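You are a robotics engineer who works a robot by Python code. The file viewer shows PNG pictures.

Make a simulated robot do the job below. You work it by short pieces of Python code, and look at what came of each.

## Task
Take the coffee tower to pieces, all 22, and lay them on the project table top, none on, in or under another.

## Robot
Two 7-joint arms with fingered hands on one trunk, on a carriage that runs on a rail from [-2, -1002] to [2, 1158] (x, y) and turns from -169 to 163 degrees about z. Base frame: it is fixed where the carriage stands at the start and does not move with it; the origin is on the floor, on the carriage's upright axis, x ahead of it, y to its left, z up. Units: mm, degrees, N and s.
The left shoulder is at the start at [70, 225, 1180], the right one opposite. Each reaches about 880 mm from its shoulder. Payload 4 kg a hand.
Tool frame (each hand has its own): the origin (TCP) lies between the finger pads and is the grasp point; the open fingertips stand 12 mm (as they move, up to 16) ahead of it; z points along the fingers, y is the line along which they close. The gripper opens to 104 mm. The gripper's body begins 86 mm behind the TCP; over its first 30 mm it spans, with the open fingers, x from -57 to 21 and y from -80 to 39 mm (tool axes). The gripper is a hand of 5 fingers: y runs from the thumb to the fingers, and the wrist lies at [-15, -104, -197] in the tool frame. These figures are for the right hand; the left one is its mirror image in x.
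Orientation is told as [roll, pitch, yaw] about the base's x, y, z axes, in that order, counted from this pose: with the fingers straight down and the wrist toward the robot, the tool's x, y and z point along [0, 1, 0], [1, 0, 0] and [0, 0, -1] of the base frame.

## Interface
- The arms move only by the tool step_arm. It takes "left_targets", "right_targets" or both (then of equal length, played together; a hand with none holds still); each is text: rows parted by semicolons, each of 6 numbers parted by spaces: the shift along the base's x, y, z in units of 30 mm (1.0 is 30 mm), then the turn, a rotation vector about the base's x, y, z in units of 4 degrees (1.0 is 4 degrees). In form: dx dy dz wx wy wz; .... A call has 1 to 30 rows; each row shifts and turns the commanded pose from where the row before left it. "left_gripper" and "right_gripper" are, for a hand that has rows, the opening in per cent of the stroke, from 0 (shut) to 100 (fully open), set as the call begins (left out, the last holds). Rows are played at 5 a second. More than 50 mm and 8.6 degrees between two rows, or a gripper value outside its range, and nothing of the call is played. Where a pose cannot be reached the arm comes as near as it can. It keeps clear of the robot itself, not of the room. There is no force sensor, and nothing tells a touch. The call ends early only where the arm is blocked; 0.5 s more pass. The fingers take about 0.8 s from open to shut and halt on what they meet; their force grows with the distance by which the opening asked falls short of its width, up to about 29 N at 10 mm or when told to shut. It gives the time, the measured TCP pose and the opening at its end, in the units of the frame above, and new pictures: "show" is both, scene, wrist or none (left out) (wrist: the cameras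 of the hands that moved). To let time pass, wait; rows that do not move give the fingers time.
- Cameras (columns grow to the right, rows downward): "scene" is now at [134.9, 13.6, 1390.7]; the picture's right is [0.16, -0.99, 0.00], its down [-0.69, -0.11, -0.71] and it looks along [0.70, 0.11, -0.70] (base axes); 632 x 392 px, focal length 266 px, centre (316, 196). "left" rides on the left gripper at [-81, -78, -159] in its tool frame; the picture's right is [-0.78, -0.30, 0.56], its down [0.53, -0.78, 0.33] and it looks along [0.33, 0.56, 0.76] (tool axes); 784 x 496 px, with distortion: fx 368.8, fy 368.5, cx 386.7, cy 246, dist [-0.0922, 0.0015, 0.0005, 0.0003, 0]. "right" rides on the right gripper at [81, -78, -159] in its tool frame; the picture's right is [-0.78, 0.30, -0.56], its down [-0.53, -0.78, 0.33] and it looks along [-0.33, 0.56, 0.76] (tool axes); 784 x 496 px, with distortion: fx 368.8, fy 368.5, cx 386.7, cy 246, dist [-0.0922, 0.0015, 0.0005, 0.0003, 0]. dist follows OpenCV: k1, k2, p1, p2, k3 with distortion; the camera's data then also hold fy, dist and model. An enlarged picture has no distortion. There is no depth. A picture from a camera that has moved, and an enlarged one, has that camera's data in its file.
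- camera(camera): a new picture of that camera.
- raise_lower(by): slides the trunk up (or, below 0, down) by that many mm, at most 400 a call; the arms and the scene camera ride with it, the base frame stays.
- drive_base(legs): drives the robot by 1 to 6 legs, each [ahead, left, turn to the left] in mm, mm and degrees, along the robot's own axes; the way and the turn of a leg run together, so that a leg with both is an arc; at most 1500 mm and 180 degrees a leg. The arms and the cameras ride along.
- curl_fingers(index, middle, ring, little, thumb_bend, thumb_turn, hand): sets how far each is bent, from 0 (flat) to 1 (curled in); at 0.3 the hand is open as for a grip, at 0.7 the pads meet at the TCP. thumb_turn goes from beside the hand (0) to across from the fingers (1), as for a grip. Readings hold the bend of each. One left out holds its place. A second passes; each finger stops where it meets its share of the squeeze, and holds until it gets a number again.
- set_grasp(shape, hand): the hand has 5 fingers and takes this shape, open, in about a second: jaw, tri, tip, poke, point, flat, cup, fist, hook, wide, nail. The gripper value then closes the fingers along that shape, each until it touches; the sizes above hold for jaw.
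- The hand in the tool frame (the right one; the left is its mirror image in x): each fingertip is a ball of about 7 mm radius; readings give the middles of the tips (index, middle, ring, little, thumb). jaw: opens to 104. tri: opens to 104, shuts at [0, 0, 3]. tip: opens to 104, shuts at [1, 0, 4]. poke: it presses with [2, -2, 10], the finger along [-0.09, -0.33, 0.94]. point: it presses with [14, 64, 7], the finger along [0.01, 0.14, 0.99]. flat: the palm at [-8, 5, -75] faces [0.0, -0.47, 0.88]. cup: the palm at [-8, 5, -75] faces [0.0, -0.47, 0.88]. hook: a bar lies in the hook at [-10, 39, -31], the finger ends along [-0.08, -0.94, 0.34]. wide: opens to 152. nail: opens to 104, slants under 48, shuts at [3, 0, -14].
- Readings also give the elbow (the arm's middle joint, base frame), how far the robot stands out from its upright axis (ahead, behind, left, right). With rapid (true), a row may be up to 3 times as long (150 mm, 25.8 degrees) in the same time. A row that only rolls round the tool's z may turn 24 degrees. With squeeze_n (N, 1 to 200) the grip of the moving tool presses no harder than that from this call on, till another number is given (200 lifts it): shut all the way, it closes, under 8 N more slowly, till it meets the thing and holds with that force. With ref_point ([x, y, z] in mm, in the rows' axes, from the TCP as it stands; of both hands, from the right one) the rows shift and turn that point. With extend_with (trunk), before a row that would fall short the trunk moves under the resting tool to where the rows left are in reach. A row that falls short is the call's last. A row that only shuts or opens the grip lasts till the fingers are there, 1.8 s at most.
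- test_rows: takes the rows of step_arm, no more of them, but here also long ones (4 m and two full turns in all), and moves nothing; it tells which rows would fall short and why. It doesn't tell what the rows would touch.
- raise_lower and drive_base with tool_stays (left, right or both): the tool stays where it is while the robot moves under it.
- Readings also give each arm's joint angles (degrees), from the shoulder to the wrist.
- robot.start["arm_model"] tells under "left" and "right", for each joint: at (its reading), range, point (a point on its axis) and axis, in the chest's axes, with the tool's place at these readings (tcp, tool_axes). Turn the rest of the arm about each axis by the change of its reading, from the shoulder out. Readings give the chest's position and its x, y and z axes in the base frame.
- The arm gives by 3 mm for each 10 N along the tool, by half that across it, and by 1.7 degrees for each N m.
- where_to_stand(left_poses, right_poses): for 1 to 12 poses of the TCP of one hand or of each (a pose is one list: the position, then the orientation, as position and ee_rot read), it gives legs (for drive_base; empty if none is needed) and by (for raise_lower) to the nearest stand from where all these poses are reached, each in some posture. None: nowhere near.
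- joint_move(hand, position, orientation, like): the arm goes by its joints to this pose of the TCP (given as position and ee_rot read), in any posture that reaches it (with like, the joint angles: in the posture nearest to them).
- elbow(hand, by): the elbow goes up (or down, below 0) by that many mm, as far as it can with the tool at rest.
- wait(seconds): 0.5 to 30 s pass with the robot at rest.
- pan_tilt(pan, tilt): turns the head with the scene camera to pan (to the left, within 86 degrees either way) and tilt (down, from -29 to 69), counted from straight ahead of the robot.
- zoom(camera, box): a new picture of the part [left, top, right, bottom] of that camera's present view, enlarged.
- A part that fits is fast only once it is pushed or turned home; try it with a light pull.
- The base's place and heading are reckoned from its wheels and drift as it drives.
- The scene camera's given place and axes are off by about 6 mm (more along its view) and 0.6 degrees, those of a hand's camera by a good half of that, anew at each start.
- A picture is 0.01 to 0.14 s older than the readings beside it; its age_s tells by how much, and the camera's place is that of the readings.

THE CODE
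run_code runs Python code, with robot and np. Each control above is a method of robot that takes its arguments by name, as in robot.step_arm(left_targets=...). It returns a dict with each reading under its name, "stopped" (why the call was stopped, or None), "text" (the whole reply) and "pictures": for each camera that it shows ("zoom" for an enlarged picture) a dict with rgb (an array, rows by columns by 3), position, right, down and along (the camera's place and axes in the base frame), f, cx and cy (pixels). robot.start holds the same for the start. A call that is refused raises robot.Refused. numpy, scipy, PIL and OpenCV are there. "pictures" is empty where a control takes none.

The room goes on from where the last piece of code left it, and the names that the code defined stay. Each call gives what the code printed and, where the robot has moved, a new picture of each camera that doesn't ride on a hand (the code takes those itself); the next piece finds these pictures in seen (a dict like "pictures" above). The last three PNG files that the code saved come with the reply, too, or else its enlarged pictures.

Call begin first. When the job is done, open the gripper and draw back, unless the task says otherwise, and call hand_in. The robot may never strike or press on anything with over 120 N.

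Request:
begin()

```text
The code runs in /workdir/runs/start0.
time_s: 0.0
left_position: [478.8, 236.2, 1181.6]
left_ee_rot: [0.0, 0.0, 0.1]
left_finger_gap: 103.5
left_shape: jaw
left_bend: [0.3, 0.3, 0.3, 0.3, 0.3, 0.97]
left_fingertips: [[-6.2, 58.0, 2.6], [11.0, 58.7, 3.8], [27.6, 60.2, 0.2], [42.7, 57.1, -19.3], [0.2, -59.6, 2.3]]
left_joint angles: [81.3, 49.2, -37.7, 120.0, 71.1, -115.2, 53.2]
left_elbow: [303.3, 474.8, 1161.7]
right_position: [537.6, -130.9, 1199.0]
right_ee_rot: [0.0, 0.0, 0.0]
right_finger_gap: 103.4
right_shape: jaw
right_bend: [0.3, 0.3, 0.3, 0.3, 0.3, 0.97]
right_fingertips: [[5.9, 57.9, 2.8], [-11.2, 58.9, 4.1], [-28.4, 59.0, 0.7], [-43.5, 56.8, -18.8], [0.4, -58.3, 2.1]]
right_joint angles: [97.4, 35.0, -59.7, 105.9, -110.6, 107.3, -118.7]
right_elbow: [354.8, -406.9, 1229.7]
trunk travel left (down, up): [-675.0, 265.0]
robot x, y, heading: [-2.3, -0.8, -0.1]
stands out: [613.0, 228.0, 1378.0, 1223.0]
chest position: [-0.5, -0.4, 1180.8]
chest axes: [[1.0, 0.0, 0.0], [0.0, 1.0, 0.0], [0.0, 0.0, 1.0]]
head pan, tilt: [9.1, 44.5]
at 0 s; pictures: scene
```

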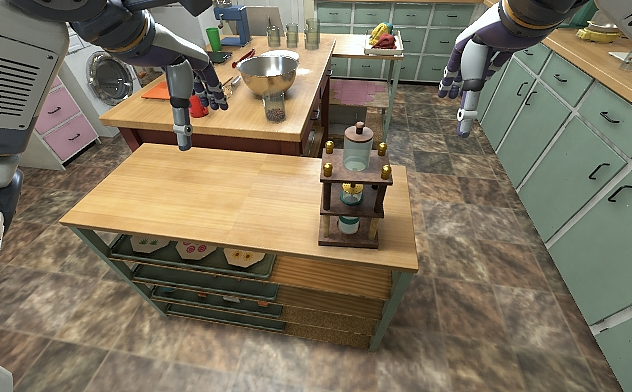

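```python
print(robot.start.keys())
print(robot.start['text'])
print(robot.start['arm_model'])
r=robot.zoom(camera='scene',box=[290,110,420,260])
print(r['text'])
p=r['pictures']['zoom']; print({k:(v if k!='rgb' else v.shape) for k,v in p.items()})
p=robot.start['pictures']['scene']; print({k:(v if k!='rgb' else v.shape) for k,v in p.items()})
```

```text
dict_keys(['stopped', 'text', 'time_s', 'left_position', 'left_ee_rot', 'left_finger_gap', 'left_shape', 'left_bend', 'left_fingertips', 'left_joint angles', 'left_elbow', 'right_position', 'right_ee_rot', 'right_finger_gap', 'right_shape', 'right_bend', 'right_fingertips', 'right_joint angles', 'right_elbow', 'trunk travel left (down, up)', 'robot x, y, heading', 'stands out', 'chest position', 'chest axes', 'head pan, tilt', 'pictures', 'arm_model'])
time_s: 0.0
left_position: [478.8, 236.2, 1181.6]
left_ee_rot: [0.0, 0.0, 0.1]
left_finger_gap: 103.5
left_shape: jaw
left_bend: [0.3, 0.3, 0.3, 0.3, 0.3, 0.97]
left_fingertips: [[-6.2, 58.0, 2.6], [11.0, 58.7, 3.8], [27.6, 60.2, 0.2], [42.7, 57.1, -19.3], [0.2, -59.6, 2.3]]
left_joint angles: [81.3, 49.2, -37.7, 120.0, 71.1, -115.2, 53.2]
left_elbow: [303.3, 474.8, 1161.7]
right_position: [537.6, -130.9, 1199.0]
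right_ee_rot: [0.0, 0.0, 0.0]
right_finger_gap: 103.4
right_shape: jaw
right_bend: [0.3, 0.3, 0.3, 0.3, 0.3, 0.97]
right_fingertips: [[5.9, 57.9, 2.8], [-11.2, 58.9, 4.1], [-28.4, 59.0, 0.7], [-43.5, 56.8, -18.8], [0.4, -58.3, 2.1]]
right_joint angles: [97.4, 35.0, -59.7, 105.9, -110.6, 107.3, -118.7]
right_elbow: [354.8, -406.9, 1229.7]
trunk travel left (down, up): [-675.0, 265.0]
robot x, y, heading: [-2.3, -0.8, -0.1]
stands out: [613.0, 228.0, 1378.0, 1223.0]
chest position: [-0.5, -0.4, 1180.8]
chest axes: [[1.0, 0.0, 0.0], [0.0, 1.0, 0.0], [0.0, 0.0, 1.0]]
head pan, tilt: [9.1, 44.5]
{'left': {'at': [81.35, 49.25, -37.72, 120.03, 71.08, -115.17, 53.24], 'range': [[-66.0, 170.0], [-23.0, 147.0], [-147.0, 147.0], [2.0, 144.0], [-164.0, 164.0], [-115.0, 115.0], [-172.0, 172.0]], 'point': [[70.0, 155.0, 0.0], [70.0, 225.0, 0.0], [135.8, 302.3, -10.0], [300.9, 474.6, -19.1], [336.0, 409.5, 54.5], [374.5, 251.7, 199.3], [407.6, 251.7, 155.4]], 'axis': [[0.0, -1.0, 0.0], [0.1504, 0.0, 0.9886], [-0.6454, -0.7575, 0.0982], [0.5003, -0.5164, -0.695], [-0.1768, 0.7249, -0.6658], [-0.6397, -0.5988, -0.482], [-0.6018, 0.0001, 0.7986]], 'slides': [False, False, False, False, False, False, False], 'tcp': [478.9, 236.7, 2.1], 'tool_axes': [[-0.0002, 1.0, -0.0002], [1.0, 0.0002, 0.0], [0.0, -0.0002, -1.0]]}, 'right': {'at': [97.39, 35.04, -59.73, 105.9, -110.61, 107.25, -118.73], 'range': [[-66.0, 170.0], [-23.0, 147.0], [-147.0, 147.0], [2.0, 144.0], [-164.0, 164.0], [-115.0, 115.0], [-172.0, 172.0]], 'point': [[70.0, -155.0, 0.0], [70.0, -225.0, 0.0], [152.8, -283.6, 10.7], [354.6, -406.1, 47.1], [391.8, -327.5, 104.7], [432.7, -145.3, 216.4], [465.8, -145.3, 172.5]], 'axis': [[0.0, -1.0, 0.0], [0.1286, 0.0, -0.9917], [0.812, -0.5742, 0.1053], [-0.3981, -0.4127, 0.8193], [0.1881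, 0.8374, 0.5133], [-0.7003, 0.4808, -0.5277], [0.6018, 0.0001, -0.7986]], 'slides': [False, False, False, False, False, False, False], 'tcp': [537.2, -130.3, 19.2], 'tool_axes': [[0.0, 1.0, 0.0001], [1.0, 0.0, 0.0], [0.0, 0.0001, -1.0]]}}
2.61 times; it has an f, cx and cy of its own
{'position': array([ 134.9,   13.6, 1390.7]), 'right': array([ 0.1579, -0.9875,  0.    ]), 'down': array([-0.6921, -0.1107, -0.7132]), 'along': array([ 0.7043,  0.1126, -0.7009]), 'f': 695.1, 'cx': 214.1, 'cy': 224.7, 'age_s': 0.115, 'rgb': (392, 632, 3)}
{'position': array([ 134.9,   13.6, 1390.7]), 'right': array([ 0.1579, -0.9875,  0.    ]), 'down': array([-0.6921, -0.1107, -0.7132]), 'along': array([ 0.7043,  0.1126, -0.7009]), 'f': 266.0, 'cx': 316.0, 'cy': 196.0, 'age_s': 0.115, 'rgb': (392, 632, 3)}
at 0 s; pictures: 002_zoom.png
```

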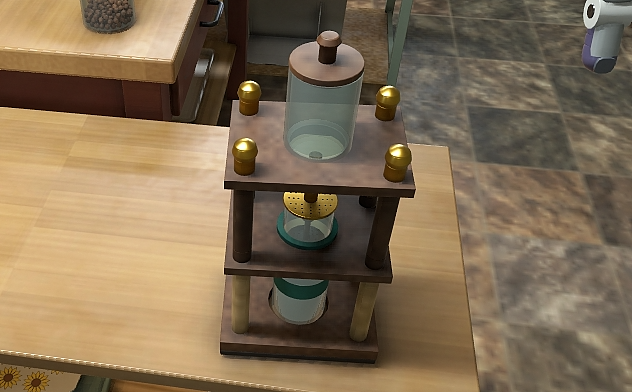

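```python
from PIL import Image
import cv2
def save(p,name,scale=1):
    im=Image.fromarray(p['rgb'] if isinstance(p,dict) else p)
    if scale!=1: im=im.resize((int(im.width*scale),int(im.height*scale)),Image.LANCZOS)
    im.save(name)
a=robot.zoom(camera='scene',box=[305,115,405,190])['pictures']['zoom']
b=robot.zoom(camera='scene',box=[305,180,405,255])['pictures']['zoom']
save(np.vstack([a['rgb'],b['rgb']]),'a.png',1.5)
l=robot.camera(camera='left')['pictures']['left']
r=robot.camera(camera='right')['pictures']['right']
save(l,'l.png');save(r,'r.png')
print({k:(v if k!='rgb' else v.shape) for k,v in r.items()})
```

```text
{'position': array([ 458.3,  -47.6, 1358.3]), 'right': array([ 0.2973, -0.7766,  0.5556]), 'down': array([-0.7768, -0.535 , -0.3321]), 'along': array([ 0.5552, -0.3328, -0.7623]), 'f': 368.8, 'cx': 386.7, 'cy': 246.0, 'fy': 368.5, 'dist': array([-0.0922,  0.0015,  0.0005,  0.0003,  0.    ]), 'model': 'radial', 'age_s': 0.129, 'rgb': (496, 784, 3)}
at 0 s; pictures: a.png, l.png, r.png
```

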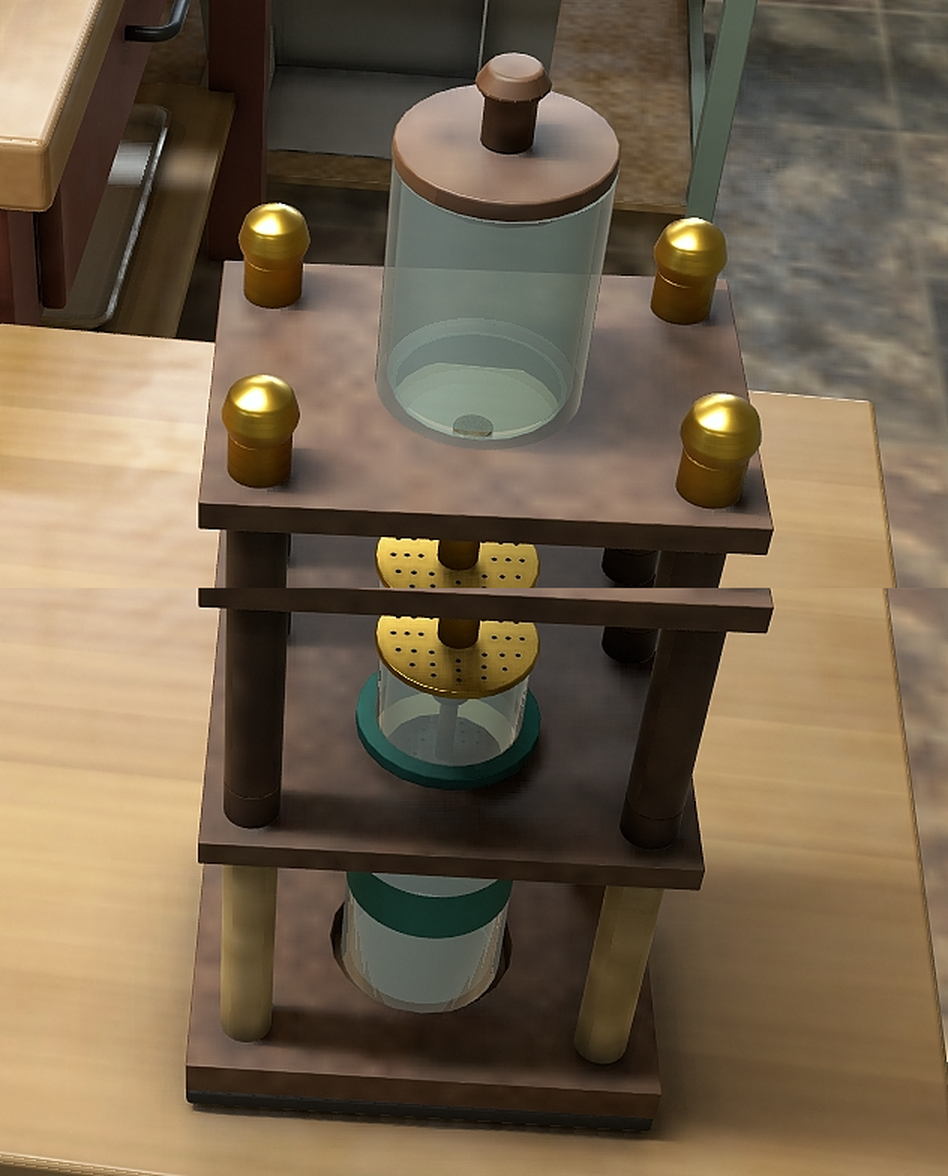

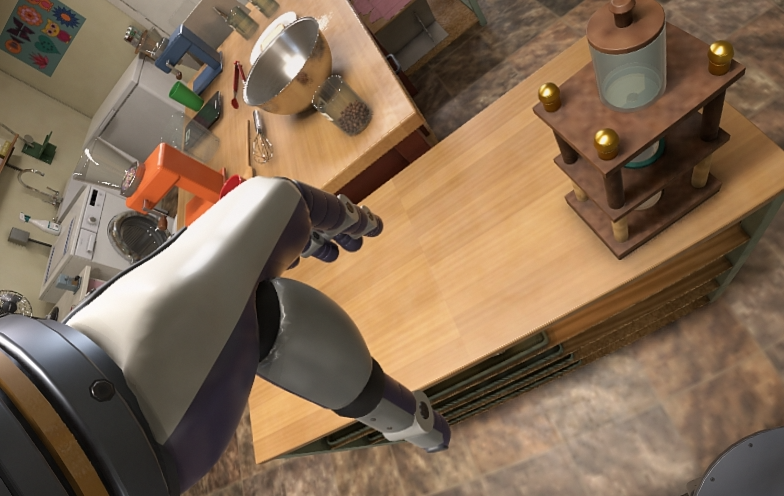

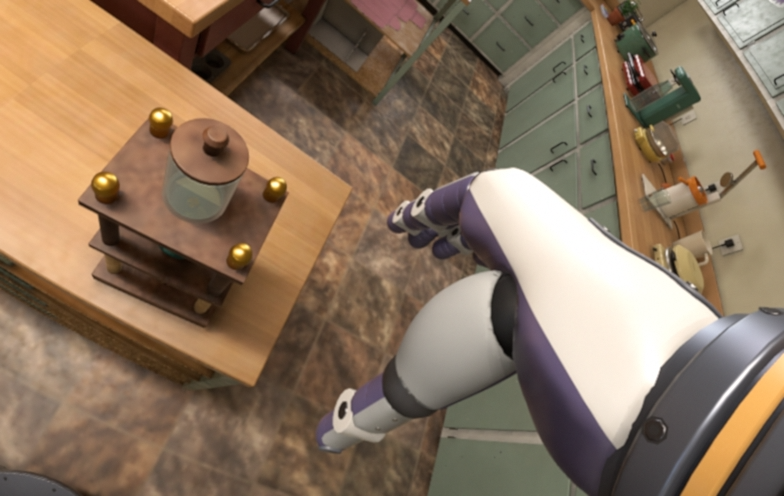

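```python
from scipy.spatial.transform import Rotation as Rot
np.set_printoptions(precision=1,suppress=True,linewidth=160)
def ray(p,u,v):
    if 'dist' in p and p.get('dist') is not None:
        K=np.array([[p['f'],0,p['cx']],[0,p.get('fy',p['f']),p['cy']],[0,0,1.]])
        x,y=cv2.undistortPoints(np.array([[[u,v]]],float),K,np.array(p['dist'],float))[0,0]
    else:
        x=(u-p['cx'])/p['f'];y=(v-p['cy'])/p['f']
    d=np.array(p['along'])+x*np.array(p['right'])+y*np.array(p['down'])
    return np.array(p['position'],float),d/np.linalg.norm(d)
def proj(p,X):
    X=np.array(X,float);d=X-np.array(p['position'])
    z=d@np.array(p['along']);x=d@np.array(p['right'])/z;y=d@np.array(p['down'])/z
    if 'dist' in p and p.get('dist') is not None:
        k1,k2,p1,p2,k3=p['dist'];r2=x*x+y*y;s=1+k1*r2+k2*r2*r2+k3*r2**3
        x,y=x*s+2*p1*x*y+p2*(r2+2*x*x),y*s+p1*(r2+2*y*y)+2*p2*x*y
    return np.stack([p['cx']+p['f']*x,p['cy']+p.get('fy',p['f'])*y],-1)
def onz(p,u,v,z):
    o,d=ray(p,u,v);return o+d*(z-o[2])/d[2]
def tri(*obs):
    A=np.zeros((3,3));b=np.zeros(3);R=[]
    for p,u,v in obs:
        o,d=ray(p,u,v);M=np.eye(3)-np.outer(d,d);A+=M;b+=M@o;R.append((o,M))
    X=np.linalg.solve(A,b)
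    return X,np.array([np.linalg.norm(M@(X-o)) for o,M in R])
s0=robot.start['pictures']['scene'];l0=l;r0=r
print('fin FL',tri((s0,327.5,166.5),(l0,606,141),(r0,106,186)))
print('fin FR',tri((s0,386.5,168.5),(l0,721,53),(r0,240,256)))
print('fin BL',tri((s0,329,146),(l0,549,94),(r0,161,121)))
print('fin BR',tri((s0,382.5,147.5),(r0,275,188)))
print('table FR',tri((s0,418,268),(r0,254,385)))
print('table BR',tri((s0,408,166),(r0,351,186)))
print('table FL',tri((s0,59,222),(l0,256,462)))
print('knob',tri((s0,360,124),(r0,216,136)))
```

```text
fin FL (array([ 583.7,   61.4, 1036. ]), array([1. , 0.7, 0.4]))
fin FR (array([ 592.5,  -60. , 1037.4]), array([4. , 2.4, 1.7]))
fin BL (array([ 665.5,   67.8, 1034.1]), array([0.8, 0.2, 0.7]))
fin BR (array([ 669.9,  -53.8, 1040.4]), array([2.8, 2.8]))
table FR (array([ 535. , -187.1,  771.8]), array([4.1, 4.1]))
table BR (array([ 934.5, -182.3,  799.9]), array([10.5, 10.5]))
table FL (array([552.6, 925.3, 726. ]), array([0.6, 0.6]))
knob (array([ 626.3,    3.6, 1119.4]), array([1.2, 1.2]))
at 0 s; pictures: none, as the robot has not moved
```

```python
R0=np.array([[0,1,0],[1,0,0],[0,0,-1.]]).T
def RM(rpy): return Rot.from_euler('xyz',rpy,degrees=True).as_matrix()@R0
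def RPY(R): return Rot.from_matrix(R@R0.T).as_euler('xyz',degrees=True)
S=dict(robot.start)
def upd(r):
    global S
    for k,v in r.items():
        if k not in('pictures',): S[k]=v
    if r.get('stopped'): print('STOPPED:',r['stopped'])
    return r
def pos(h): return np.array(S[h+'_position'],float)
def rot(h): return RM(S[h+'_ee_rot'])
def st(h): print(h,'p',pos(h),'rpy',np.array(S[h+'_ee_rot']),'gap',S[h+'_finger_gap'],'J',np.array(S[h+'_joint angles']),'chest',np.array(S['chest position']))
def rows_between(p0,Ra,p1,Rb,v=30.,w=6.,nmin=1):
    d=np.array(p1,float)-p0; rv=Rot.from_matrix(Rb@Ra.T).as_rotvec(degrees=True)
    n=int(max(nmin,np.ceil(np.linalg.norm(d)/v),np.ceil(np.linalg.norm(rv)/w)))
    return [np.r_[d/n/30,rv/n/4]]*n
def fmt(rows): return '; '.join(' '.join('%.5f'%x for x in r) for r in rows)
def play(h,rows,grip=None,**kw):
    for i in range(0,len(rows),30):
        a={h+'_targets':fmt(rows[i:i+30])}
        if grip is not None and i==0: a[h+'_gripper']=float(grip)
        r=upd(robot.step_arm(**a,**kw))
        if r.get('stopped'): break
    return r
def test(h,p,rpy=None):
    Rb=rot(h) if rpy is None else RM(rpy)
    rows=rows_between(pos(h),rot(h),p,Rb,v=45,w=8)
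    return robot.test_rows(**{h+'_targets':fmt(rows[:30])})['text']
def go(h,p,rpy=None,v=30.,w=6.,grip=None,**kw):
    Rb=rot(h) if rpy is None else RM(rpy)
    return play(h,rows_between(pos(h),rot(h),p,Rb,v,w),grip,**kw)
def rel(h,d,v=30.,grip=None,**kw):
    return play(h,rows_between(np.zeros(3),np.eye(3),d,np.eye(3),v),grip,**kw)
def cam(c): return robot.camera(camera=c)['pictures'][c]
def zoom(c,box): return robot.zoom(camera=c,box=[int(round(x)) for x in box])['pictures']['zoom']
r=upd(robot.pan_tilt(pan=60,tilt=40)); a=r['pictures']['scene']
r=upd(robot.pan_tilt(pan=-60,tilt=40)); b=r['pictures']['scene']
save(np.vstack([a['rgb'],b['rgb']]),'a.png',1.3)
r=upd(robot.pan_tilt(pan=0,tilt=40))
print(test('right',[450,-150,1000],[0,-30,0]))
```

```text
right hand would fall short: row 4, 5 (row 4: joint 4 at its end (1 is at the shoulder); short by 15.0 mm and 2.0 degrees; the last pose is in reach with the trunk moved by 100.0 mm; with extend_with the robot looks for a place from which the rows are in reach)
right fingertips at the last pose, as now bent (base frame): [[501.0, -143.0, 1027.0], [503.0, -160.0, 1026.0], [501.0, -177.0, 1030.0], [490.0, -192.0, 1045.0], [400.0, -149.0, 969.0]]
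at 6 s; pictures: scene, a.png
```

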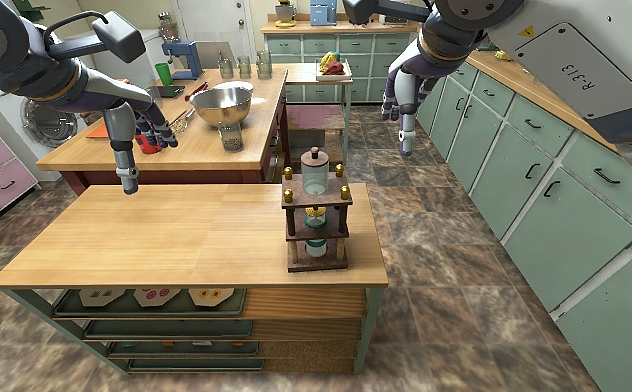

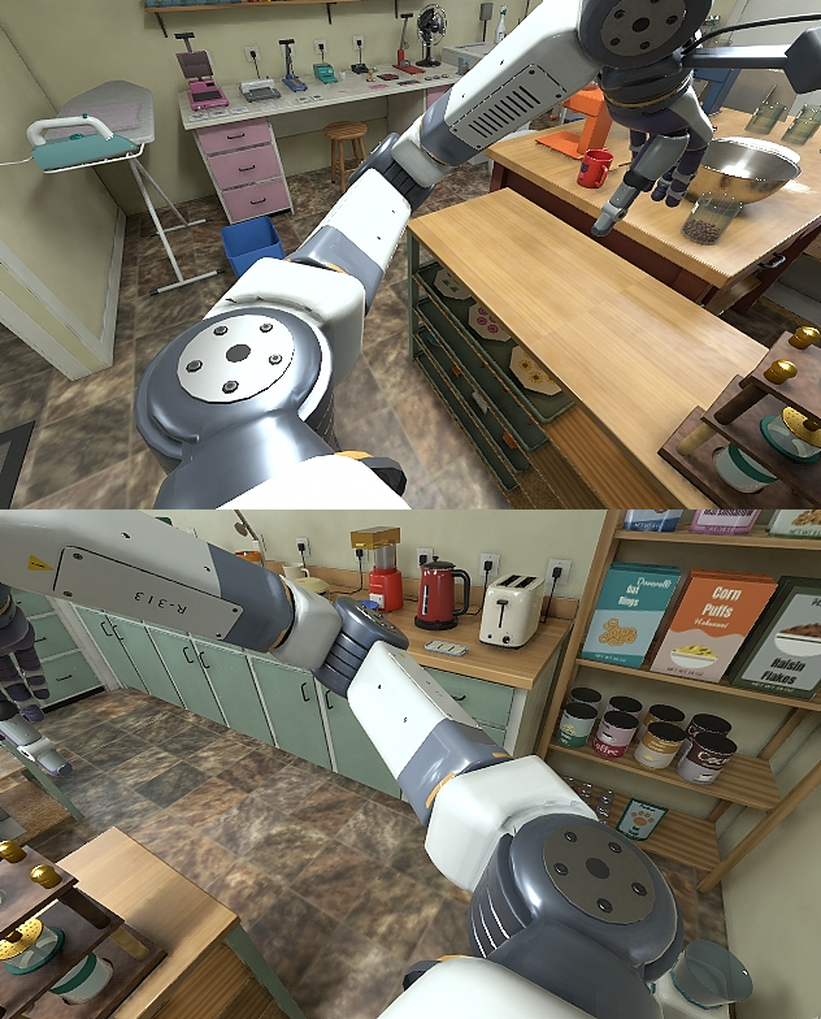

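```python
AM=robot.start['arm_model']
def fk(h,q,full=False):
    m=AM[h];T=np.eye(4);pts=[];axs=[]
    for i in range(7):
        a=np.array(m['axis'][i]);a=a/np.linalg.norm(a);p=np.array(m['point'][i])
        pts.append(T[:3,:3]@p+T[:3,3]);axs.append(T[:3,:3]@a)
        Ri=Rot.from_rotvec(a*np.radians(q[i]-m['at'][i])).as_matrix()
        Ti=np.eye(4);Ti[:3,:3]=Ri;Ti[:3,3]=p-Ri@p
        T=T@Ti
    p=T[:3,:3]@np.array(m['tcp'])+T[:3,3];R=T[:3,:3]@np.array(m['tool_axes']).T
    return (p,R,np.array(pts),np.array(axs)) if full else (p,R)
def ik(h,p,R,q0,it=150):
    q=np.array(q0,float);rg=np.array(AM[h]['range']);mid=rg.mean(1);half=(rg[:,1]-rg[:,0])/2
    for k in range(it):
        pp,RR,pts,axs=fk(h,q,True)
        e=np.r_[(p-pp)/300,Rot.from_matrix(R@RR.T).as_rotvec()]
        J=np.vstack([np.cross(axs,pp-pts).T/300,axs.T])
        Jp=J.T@np.linalg.inv(J@J.T+1e-3*np.eye(6))
        g=-((q-mid)/half)**5*0.3*(k<it-25)
        dq=Jp@e+(np.eye(7)-np.linalg.pinv(J)@J)@g
        dq*=min(1,0.25/max(1e-9,np.abs(dq).max()))
        q=np.clip(q+np.degrees(dq),rg[:,0],rg[:,1])
    pp,RR=fk(h,q)
    return q,np.linalg.norm(p-pp),np.degrees(Rot.from_matrix(R@RR.T).magnitude()),np.min(np.minimum(q-rg[:,0],rg[:,1]-q))
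print(test('right',[380,-480,1150],[0,-20,-20]))
print(test('left',[380,480,1150],[0,-20,20]))
```

```text
every row is in reach
right fingertips at the last pose, as now bent (base frame): [[434.0, -493.0, 1168.0], [429.0, -509.0, 1167.0], [422.0, -525.0, 1171.0], [409.0, -536.0, 1188.0], [328.0, -461.0, 1128.0]]
every row is in reach
left fingertips at the last pose, as now bent (base frame): [[434.0, 494.0, 1167.0], [430.0, 510.0, 1167.0], [423.0, 526.0, 1171.0], [410.0, 537.0, 1188.0], [328.0, 462.0, 1128.0]]
at 6 s; pictures: scene
```

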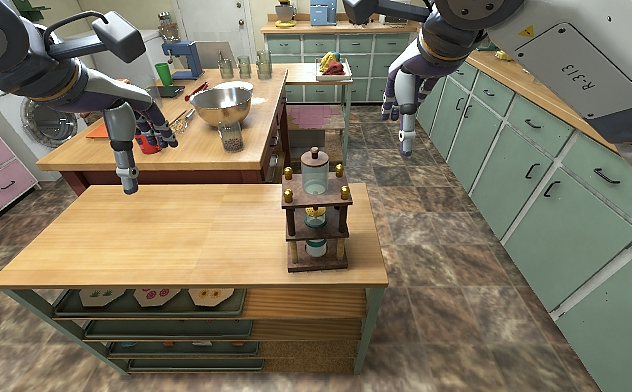

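```python
V={}
def zc(c,X,half):
    p=cam(c);u,v=proj(p,X);H,W=p['rgb'].shape[:2]
    hw=half*W/H
    return zoom(c,[max(0,u-hw),max(0,v-half),min(W,u+hw),min(H,v+half)])
V['s_hi']=cam('scene');V['s_hi_z']=zc('scene',[628,4,940],70)
go('right',[380,-480,1230],[0,-20,-20]);st('right')
go('left',[380,480,1230],[0,-20,20]);st('left')
upd(robot.raise_lower(by=-380));st('right')
upd(robot.pan_tilt(pan=0,tilt=8))
V['s_lo']=cam('scene')
a=zc('scene',[628,4,1040],55);b=zc('scene',[628,4,850],55)
V['s_lo_a']=a;V['s_lo_b']=b
save(a,'a.png',1.8);save(b,'b.png',1.8)
```

```text
right p [ 380.2 -479.5 1231.7] rpy [ -0.3 -20.1 -19.9] gap 103.4 J [ 104.5  103.4  -56.5  127.6 -102.1   87.3 -140.5] chest [  -0.6    0.6 1179.9]
left p [ 380.4  479.6 1229.4] rpy [  0.  -19.8  19.8] gap 103.5 J [ 83.8 108.8 -41.2 127.8  81.4 -78.9  40.9] chest [   0.9    0.2 1178.5]
right p [ 380.7 -479.7  852.9] rpy [ -0.3 -20.1 -19.9] gap 103.4 J [ 106.4  102.9  -57.9  127.5 -102.3   88.1 -140.6] chest [  0.7  -0.2 799.9]
at 17 s; pictures: scene, a.png, b.png
```

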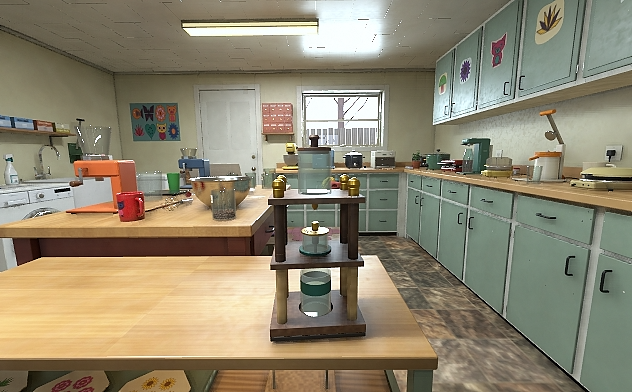

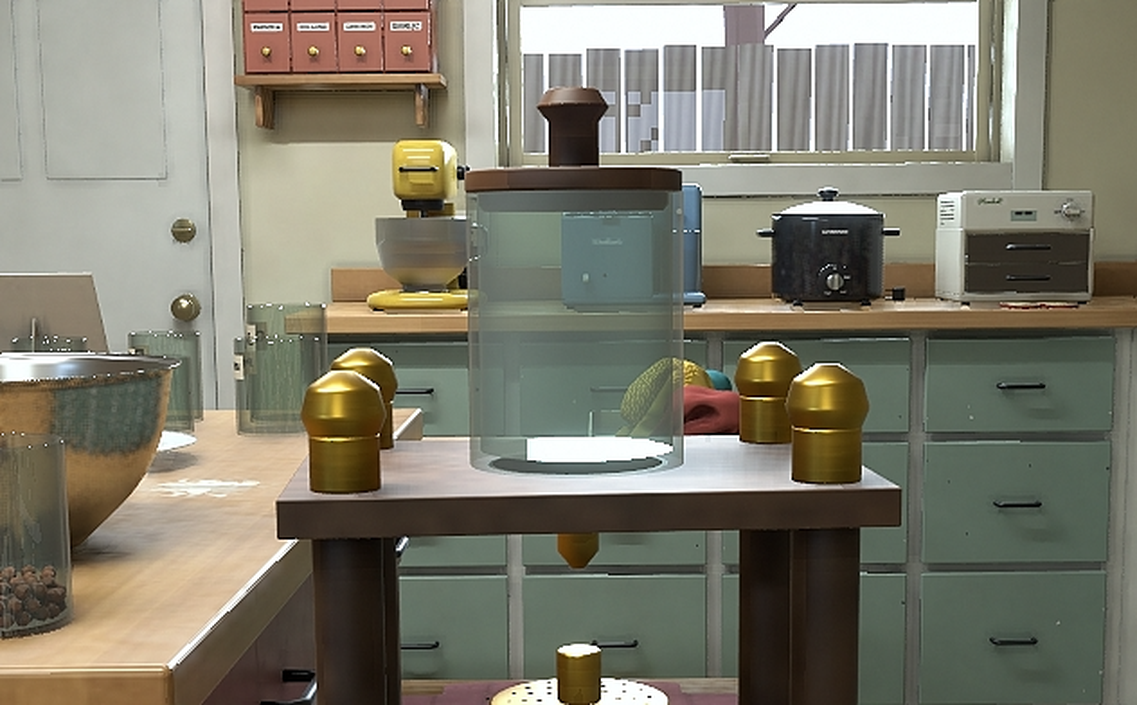

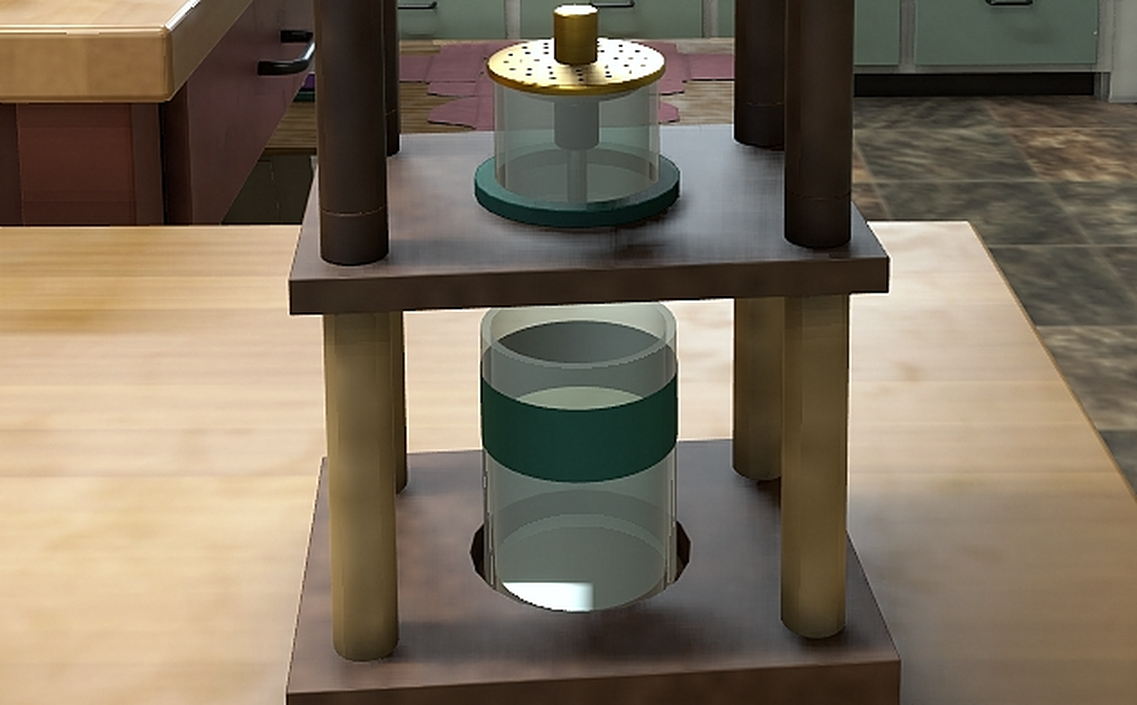

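```python
print(V['s_lo']['position'])
upd(robot.raise_lower(by=-130));st('right')
upd(robot.pan_tilt(pan=0,tilt=3))
V['s_l2']=cam('scene');print(V['s_l2']['position'])
a=zc('scene',[628,4,975],36);b=zc('scene',[628,4,875],36);c=zc('scene',[628,4,780],36)
V['s_l2_a']=a;V['s_l2_b']=b;V['s_l2_c']=c
save(a,'a.png',1.8);save(b,'b.png',1.8);save(c,'c.png',1.8)
```

```text
[ 148.4   -0.  1071.1]
right p [ 380.4 -479.1  722.5] rpy [ -0.3 -20.1 -19.9] gap 103.4 J [ 107.   103.1  -58.8  127.8 -102.5   87.9 -140.5] chest [ -0.4   0.8 671.6]
[147.   -0.  951.4]
at 21 s; pictures: scene, a.png, b.png, c.png
```

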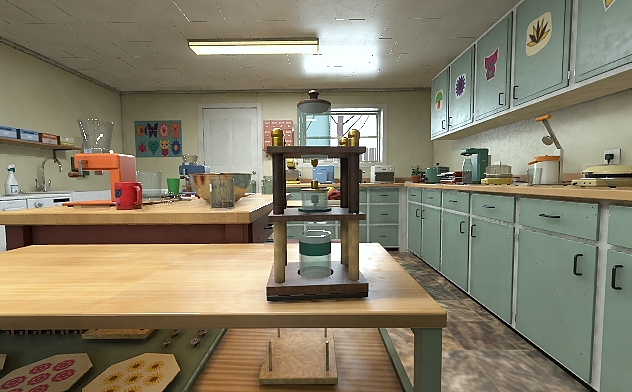

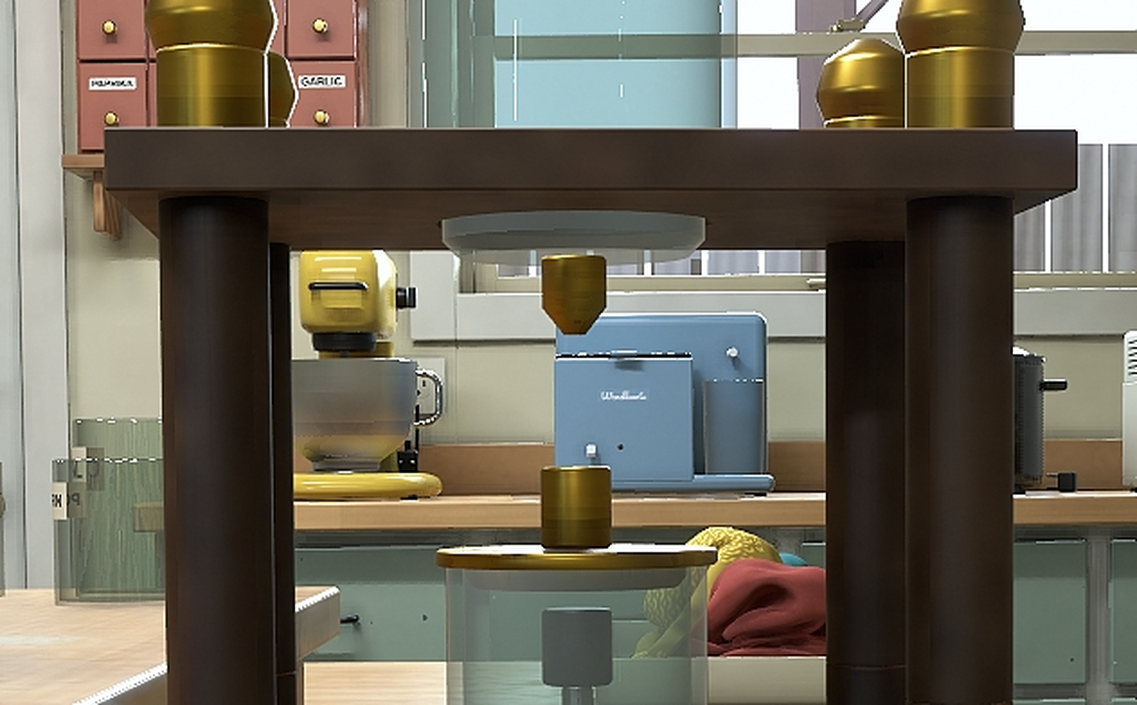

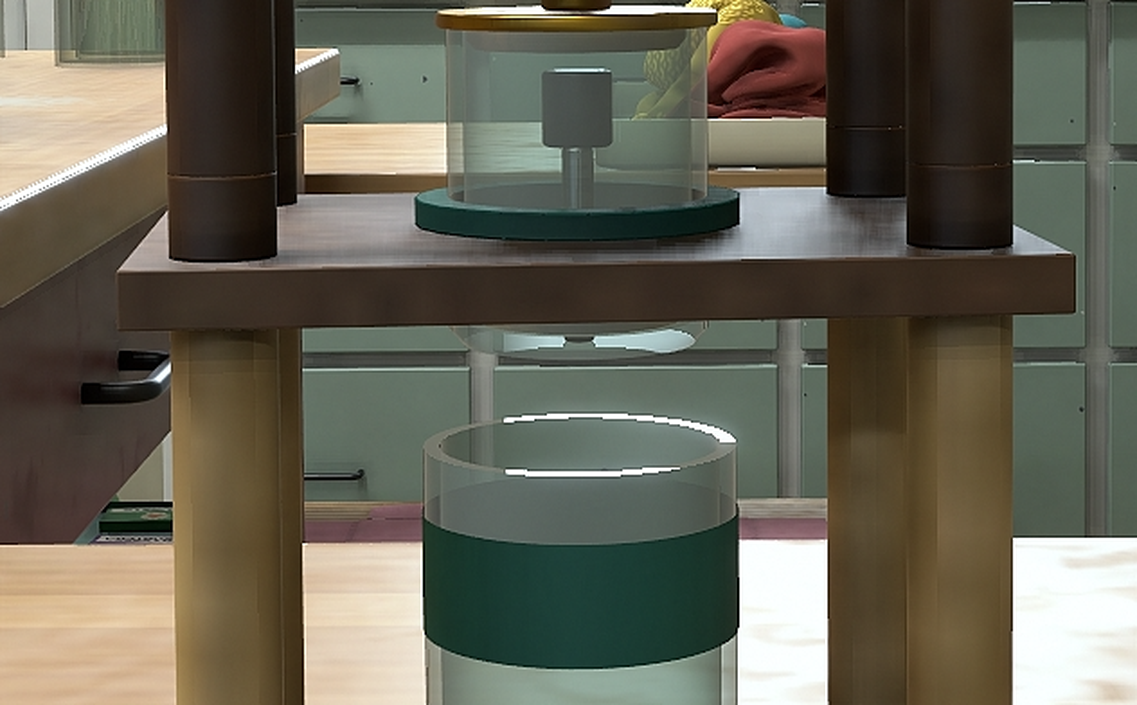

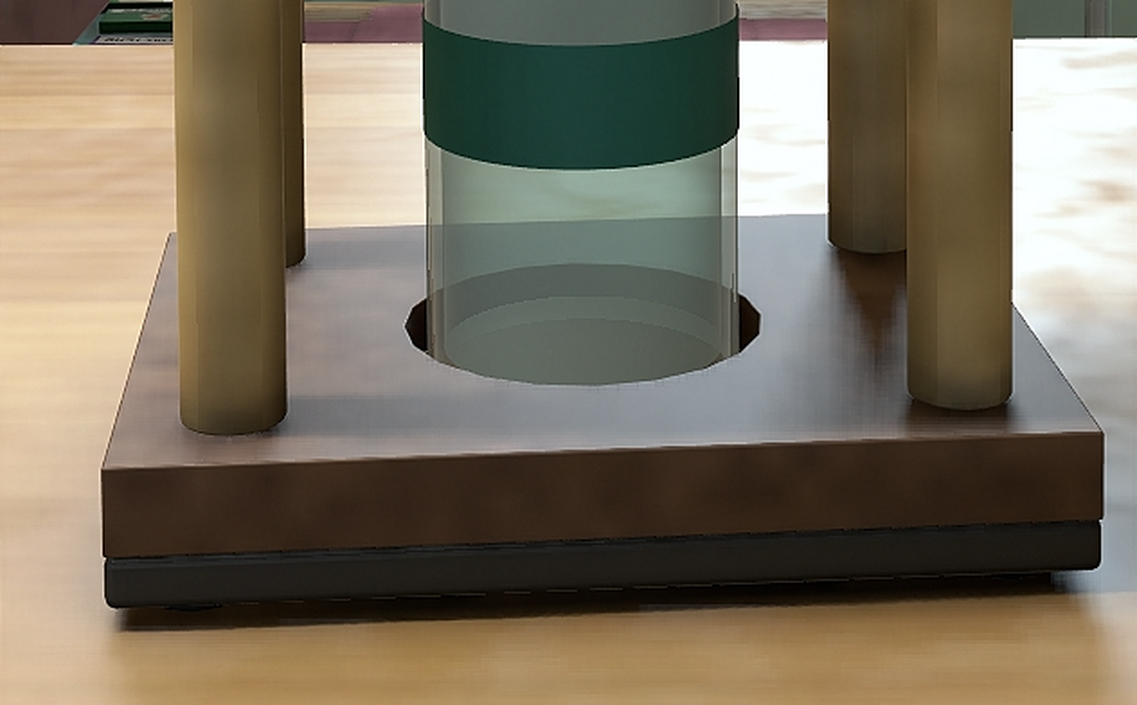

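```python
upd(robot.raise_lower(by=400));upd(robot.raise_lower(by=170));st('left')
upd(robot.pan_tilt(pan=0,tilt=42))
import time;t=time.time()
q0=np.array(S['left_joint angles'])
for cz in [1150,1250,1350]:
  for yaw in [-90,-60,-30,0,30]:
    out=[]
    for P in [(628,4,1150),(628,4,1000),(628,4,770),(600,300,760),(850,300,760),(600,600,760),(850,600,760)]:
        q,e,er,m=ik('left',np.array(P)-[0,0,cz],RM([0,0,yaw]),q0,80)
        out.append('%4d'%m if e<2 and er<1 else '   x')
    print(cz,yaw,' '.join(out))
print(time.time()-t)
```

```text
left p [ 379.2  479.3 1289.2] rpy [  0.  -19.7  19.9] gap 103.5 J [ 84.  108.6 -41.3 127.8  81.4 -79.2  40.9] chest [  -0.7    0.4 1239.6]
1150 -90   24   35   34   35    x    x    x
1150 -60   36   45   42   56    x    x    x
1150 -30   38   44   42   57    x   18    x
1150 0   31   34   37   49    x   50    x
1150 30   20   24   25   40    x   62    x
1250 -90   31   38   24   31    x    x    x
1250 -60   43   45   36   55    x    x    x
1250 -30   42   45   37   70    x    x    x
1250 0   33   35   32   61    x   28    x
1250 30   23   24   23   50    x   45    x
1350 -90   37   35    x    x    x    x    x
1350 -60   45   43   18   24    x    x    x
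1350 -30   46   43   28   26    x    x    x
1350 0   35   38   23   60    x    x    x
1350 30   24   24   11   54    x    x    x
11.209435224533081
at 31 s; pictures: scene
```

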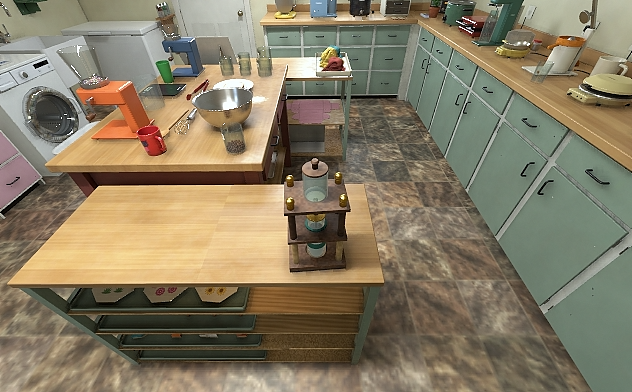

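```python
def hand_pts(h):
    xs=np.linspace(-58,24,4);P=[[x,y,z] for x in xs for y in np.linspace(-68,74,6) for z in np.linspace(-129,11,5)]
    for c,r in (([-15,-104,-197],60),([81,-78,-159],35),([-15,-60,-140],55)):
        P+=[np.array(c)+r*d for d in np.vstack([np.eye(3),-np.eye(3)])]
    P=np.array(P,float)
    if h=='left':P[:,0]*=-1
    return P
def tower_clear(h,p,R,top=1125):
    W=hand_pts(h)@R.T+p
    dr=np.hypot(W[:,0]-628,W[:,1]-4)-100;dz=W[:,2]-top
    return np.min(np.where((dr>0)&(dz>0),np.hypot(dr,dz),np.maximum(dr,dz)))
def path_clear(h,p0,Ra,p1,Rb,top=1125):
    rv=Rot.from_matrix(Rb@Ra.T).as_rotvec()
    return min(tower_clear(h,p0+(np.array(p1)-p0)*t,Rot.from_rotvec(rv*t).as_matrix()@Ra,top) for t in np.linspace(0,1,15))
poses=[((520,260,1200),(0,0,0)),((540,190,1190),(0,0,-45)),((600,200,1180),(0,0,-85)),((520,20,1200),(0,0,-20)),((540,-40,1220),(0,0,20)),((470,120,1190),(15,-25,-35)),
((480,200,1040),(0,-30,-60)),((600,230,1000),(0,-15,-90)),((520,230,920),(0,-25,-65)),((520,280,900),(0,0,-30)),((600,350,900),(0,0,10))]
p0,Ra=pos('left'),rot('left');q=np.array(S['left_joint angles'])
for P,e in poses:
    q,er,_,m=ik('left',np.array(P)-[0,0,1240],RM(e),q,80)
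    print(P,e,'clear %.0f'%path_clear('left',p0,Ra,P,RM(e)),'ik %.1f %.0f'%(er,m),q);p0,Ra=np.array(P,float),RM(e)
```

```text
(520, 260, 1200) (0, 0, 0) clear 149 ik 0.0 28 [107.9  62.9 -82.1 116.2  78.2 -85.6  53.2]
(540, 190, 1190) (0, 0, -45) clear 61 ik 0.0 39 [ 96.1  55.5 -72.  104.6  95.6 -74.5   6.3]
(600, 200, 1180) (0, 0, -85) clear 50 ik 0.0 26 [ 92.   41.  -68.   71.6 113.4 -89.5 -49.5]
(520, 20, 1200) (0, 0, -20) clear 47 ik 0.0 36 [111.   30.1 -86.7 108.2  79.6 -78.5  61.2]
(540, -40, 1220) (0, 0, 20) clear 64 ik 0.0 24 [ 124.5    7.1 -100.4   89.2   87.7  -91.2   98.6]
(470, 120, 1190) (15, -25, -35) clear 71 ik 0.0 1 [ 98.1  58.6 -77.9 142.6  49.4 -70.9  55.1]
(480, 200, 1040) (0, -30, -60) clear 49 ik 0.0 25 [ 32.4  76.  -40.9 119.2 118.6 -31.  -47.4]
(600, 230, 1000) (0, -15, -90) clear 50 ik 0.0 29 [ 59.2  41.8 -46.1  67.1 110.4 -85.5 -73.5]
(520, 230, 920) (0, -25, -65) clear 52 ik 0.0 46 [ 14.5  46.6 -14.1  97.9  99.2 -60.6 -59.2]
(520, 280, 900) (0, 0, -30) clear 79 ik 0.0 34 [ 24.6  58.7 -33.1 110.   58.9 -58.3   4.8]
(600, 350, 900) (0, 0, 10) clear 125 ik 0.0 46 [ 37.4  54.1 -42.4  97.8  37.5 -66.7  44.6]
at 31 s; pictures: none, as the robot has not moved
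```

```python
CAL=[]
def snap(h):
    r=robot.camera(camera=h);p=r['pictures'][h]
    p['tp']=pos(h);p['tR']=rot(h);p['hand']=h
    return p
for P,e in poses:
    r=go('left',P,e)
    upd(robot.wait(seconds=0.5))
    print(pos('left'),np.array(S['left_ee_rot']),np.array(S['left_joint angles']),S['chest position'])
    CAL.append(snap('left'))
    if r.get('stopped'):break
ims=[cv2.resize(p['rgb'],(392,248),interpolation=cv2.INTER_AREA) for p in CAL]
while len(ims)%3: ims.append(np.zeros_like(ims[0]))
save(np.vstack([np.hstack(ims[i:i+3]) for i in range(0,len(ims),3)]),'a.png')
print(robot.camera(camera='left').keys())
```

```text
[ 520.6  258.3 1199.6] [ 0.  -0.3 -0.1] [  81.7   56.8  -49.6  116.4   69.1 -100.    49.1] [-0.3, -0.2, 1239.9]
[ 540.3  191.3 1190. ] [ -0.1  -0.3 -44.8] [ 77.6  49.1 -46.4 104.8  85.7 -87.9   6.4] [-0.2, -0.1, 1239.9]
[ 597.9  200.5 1182.6] [  0.1   0.3 -85. ] [  81.3   35.4  -46.5   71.6   99.1 -100.1  -46.4] [-0.3, 0.0, 1239.9]
[ 520.2   17.3 1198.2] [ -0.1  -0.1 -20. ] [ 88.4  23.9 -59.7 108.2  64.5 -99.4  54.6] [-0.3, 0.4, 1239.8]
[ 540.8  -38.2 1219.9] [ 0.1  0.  19.9] [ 112.2    8.   -85.5   89.2   75.1 -104.1   96.1] [-0.3, 0.6, 1239.3]
[ 469.2  118.7 1189.3] [ 15.  -25.1 -35.1] [109.8  59.1 -90.8 142.9  48.9 -66.1  60.1] [0.4, -0.1, 1241.9]
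[ 482.6  201.3 1040.2] [ -0.1 -29.9 -59.9] [ 82.3  80.1 -96.8 118.9 138.7 -22.3 -63. ] [0.5, -0.2, 1241.9]
[ 597.5  230.  1000.4] [  0.  -14.7 -89.8] [ 82.4  49.1 -90.8  68.4 139.7 -69.6 -83.9] [0.6, -0.5, 1241.9]
[519.3 228.3 917.3] [  0. -25. -65.] [ 63.   68.7 -88.6  97.9 148.1 -30.7 -86.1] [0.5, -1.3, 1240.8]
[522.3 282.5 902.1] [  0.   -0.3 -30.2] [  90.8   67.9 -116.7  109.5   65.   -30.    24.6] [-1.0, 0.5, 1240.5]
[598.3 349.1 899.1] [ 0.  0. 10.] [  84.3   60.9 -108.    97.7   46.3  -47.8   69.3] [-0.1, -0.1, 1244.1]
dict_keys(['stopped', 'text', 'taken', 'pictures'])
at 59 s; pictures: scene, a.png
```

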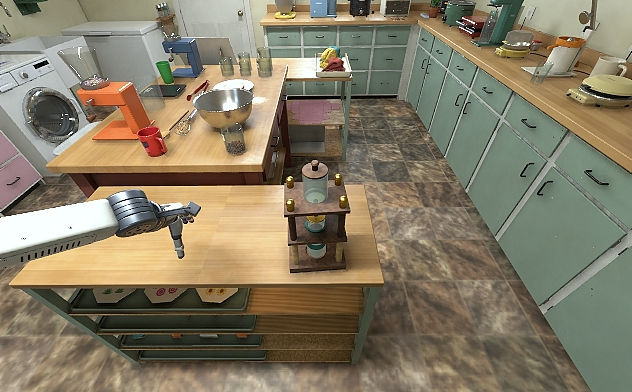

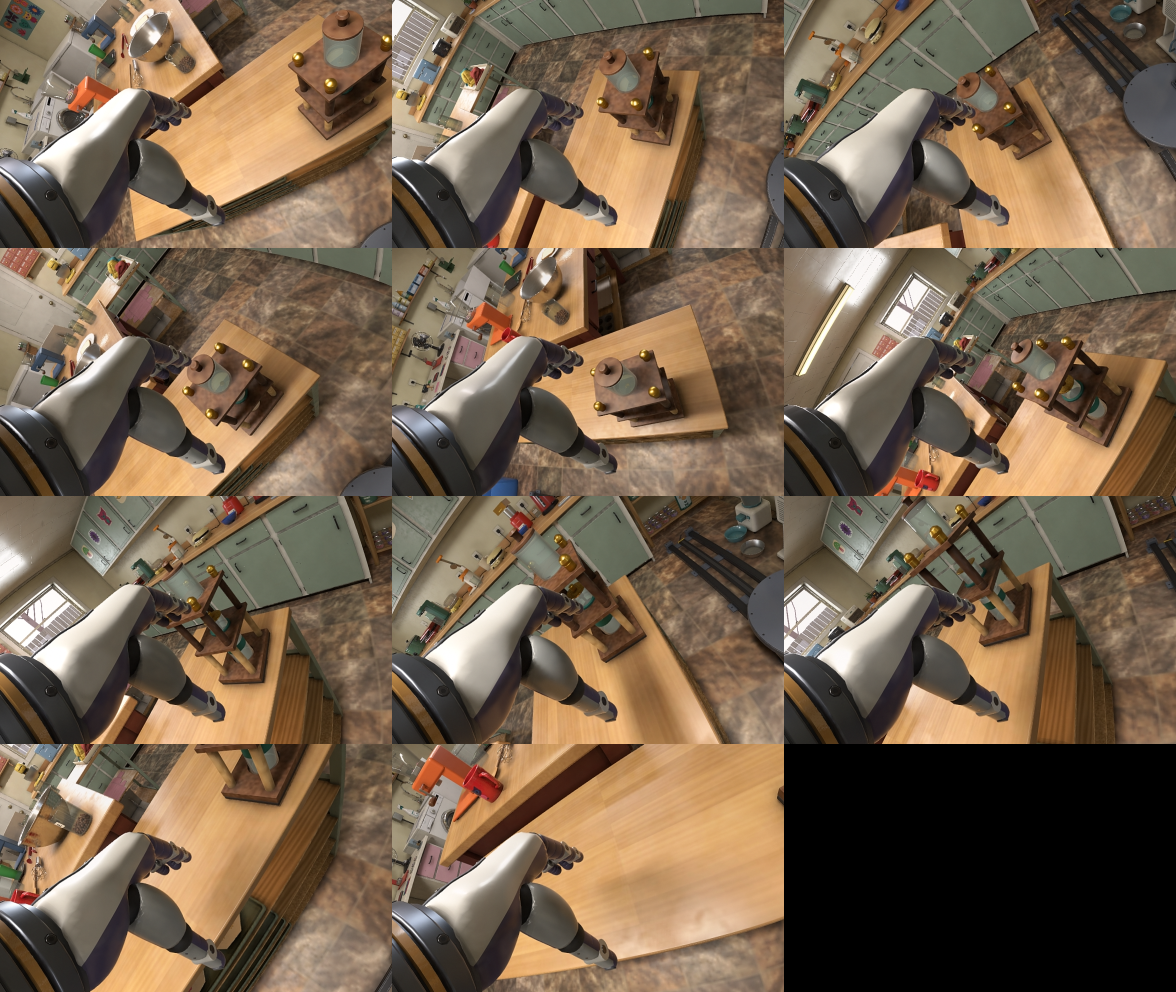

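```python
from scipy.optimize import least_squares
from scipy.sparse import lil_matrix
sift=cv2.SIFT_create(nfeatures=6000,contrastThreshold=0.012)
mask=np.full((496,784),255,np.uint8)
cv2.fillPoly(mask,[np.array([[0,300],[60,310],[140,245],[245,170],[300,170],[390,210],[390,250],[330,280],[380,350],[460,420],[460,460],[400,460],[250,390],[200,496],[0,496]])],0)
def feats(p,m=None):
    g=cv2.cvtColor(p['rgb'],cv2.COLOR_RGB2GRAY)
    k,d=sift.detectAndCompute(g,m)
    d=np.sqrt(d/(d.sum(1,keepdims=True)+1e-6))
    uv=np.array([x.pt for x in k])-0.25
    K=np.array([[p['f'],0,p['cx']],[0,p.get('fy',p['f']),p['cy']],[0,0,1.]])
    xy=cv2.undistortPoints(uv[:,None,:],K,np.array(p.get('dist',np.zeros(5)),float))[:,0]
    return uv,xy,d.astype(np.float32)
def CR(p): return np.array([p['right'],p['down'],p['along']]).T
views=CAL[:10]+[l0]
F=[feats(p,mask) for p in views]
print([len(f[0]) for f in F])
def matchpair(pa,pb,fa,fb,th=0.02):
    m=cv2.BFMatcher().knnMatch(fa[2],fb[2],k=2)
    m=np.array([(a.queryIdx,a.trainIdx) for a,b in m if a.distance<0.78*b.distance]).reshape(-1,2)
    if len(m)<8:return m[:0]
    da=np.c_[fa[1][m[:,0]],np.ones(len(m))]@CR(pa).T;db=np.c_[fb[1][m[:,1]],np.ones(len(m))]@CR(pb).T
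    da/=np.linalg.norm(da,axis=1)[:,None];db/=np.linalg.norm(db,axis=1)[:,None]
    t=pb['position']-pa['position'];n=np.cross(t,da);n/=np.linalg.norm(n,axis=1)[:,None]
    ok=np.abs((n*db).sum(1))<th
    m=m[ok]
    if len(m)<12:return m[:0]
    E,inl=cv2.findEssentialMat(fa[1][m[:,0]],fb[1][m[:,1]],np.eye(3),cv2.RANSAC,0.999,1.0/370)
    return m[inl[:,0]>0]
MM={}
for i in range(len(views)):
    row=[]
    for j in range(len(views)):
        if j>i: MM[i,j]=matchpair(views[i],views[j],F[i],F[j]);row.append(len(MM[i,j]))
        else: row.append(0)
    print(row)
p=CAL[2];print(p['tR'].T@(p['position']-p['tp']));print(np.round(p['tR'].T@CR(p),4).tolist())
p=CAL[6];print(p['tR'].T@(p['position']-p['tp']));print(np.round(p['tR'].T@CR(p),4).tolist())
```

```text
[2664, 2875, 2176, 3254, 2896, 2363, 2034, 2218, 2030, 1988, 2592]
[0, 375, 172, 313, 328, 82, 29, 80, 34, 155, 956]
[0, 0, 426, 712, 141, 340, 291, 307, 300, 315, 303]
[0, 0, 0, 118, 91, 32, 284, 521, 331, 177, 147]
[0, 0, 0, 0, 566, 364, 142, 87, 97, 196, 290]
[0, 0, 0, 0, 0, 77, 48, 55, 34, 82, 246]
[0, 0, 0, 0, 0, 0, 36, 0, 39, 45, 93]
[0, 0, 0, 0, 0, 0, 0, 302, 431, 172, 36]
[0, 0, 0, 0, 0, 0, 0, 0, 342, 106, 64]
[0, 0, 0, 0, 0, 0, 0, 0, 0, 153, 35]
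[0, 0, 0, 0, 0, 0, 0, 0, 0, 0, 148]
[0, 0, 0, 0, 0, 0, 0, 0, 0, 0, 0]
[ -79.3  -76.4 -157.7]
[[-0.7755, 0.5358, 0.3339], [-0.2965, -0.7762, 0.5564], [0.5572, 0.3325, 0.7609]]
[ -82.2  -78.  -158.4]
[[-0.7763, 0.5345, 0.3342], [-0.296, -0.7773, 0.5551], [0.5565, 0.332, 0.7616]]
at 59 s; pictures: none, as the robot has not moved
```

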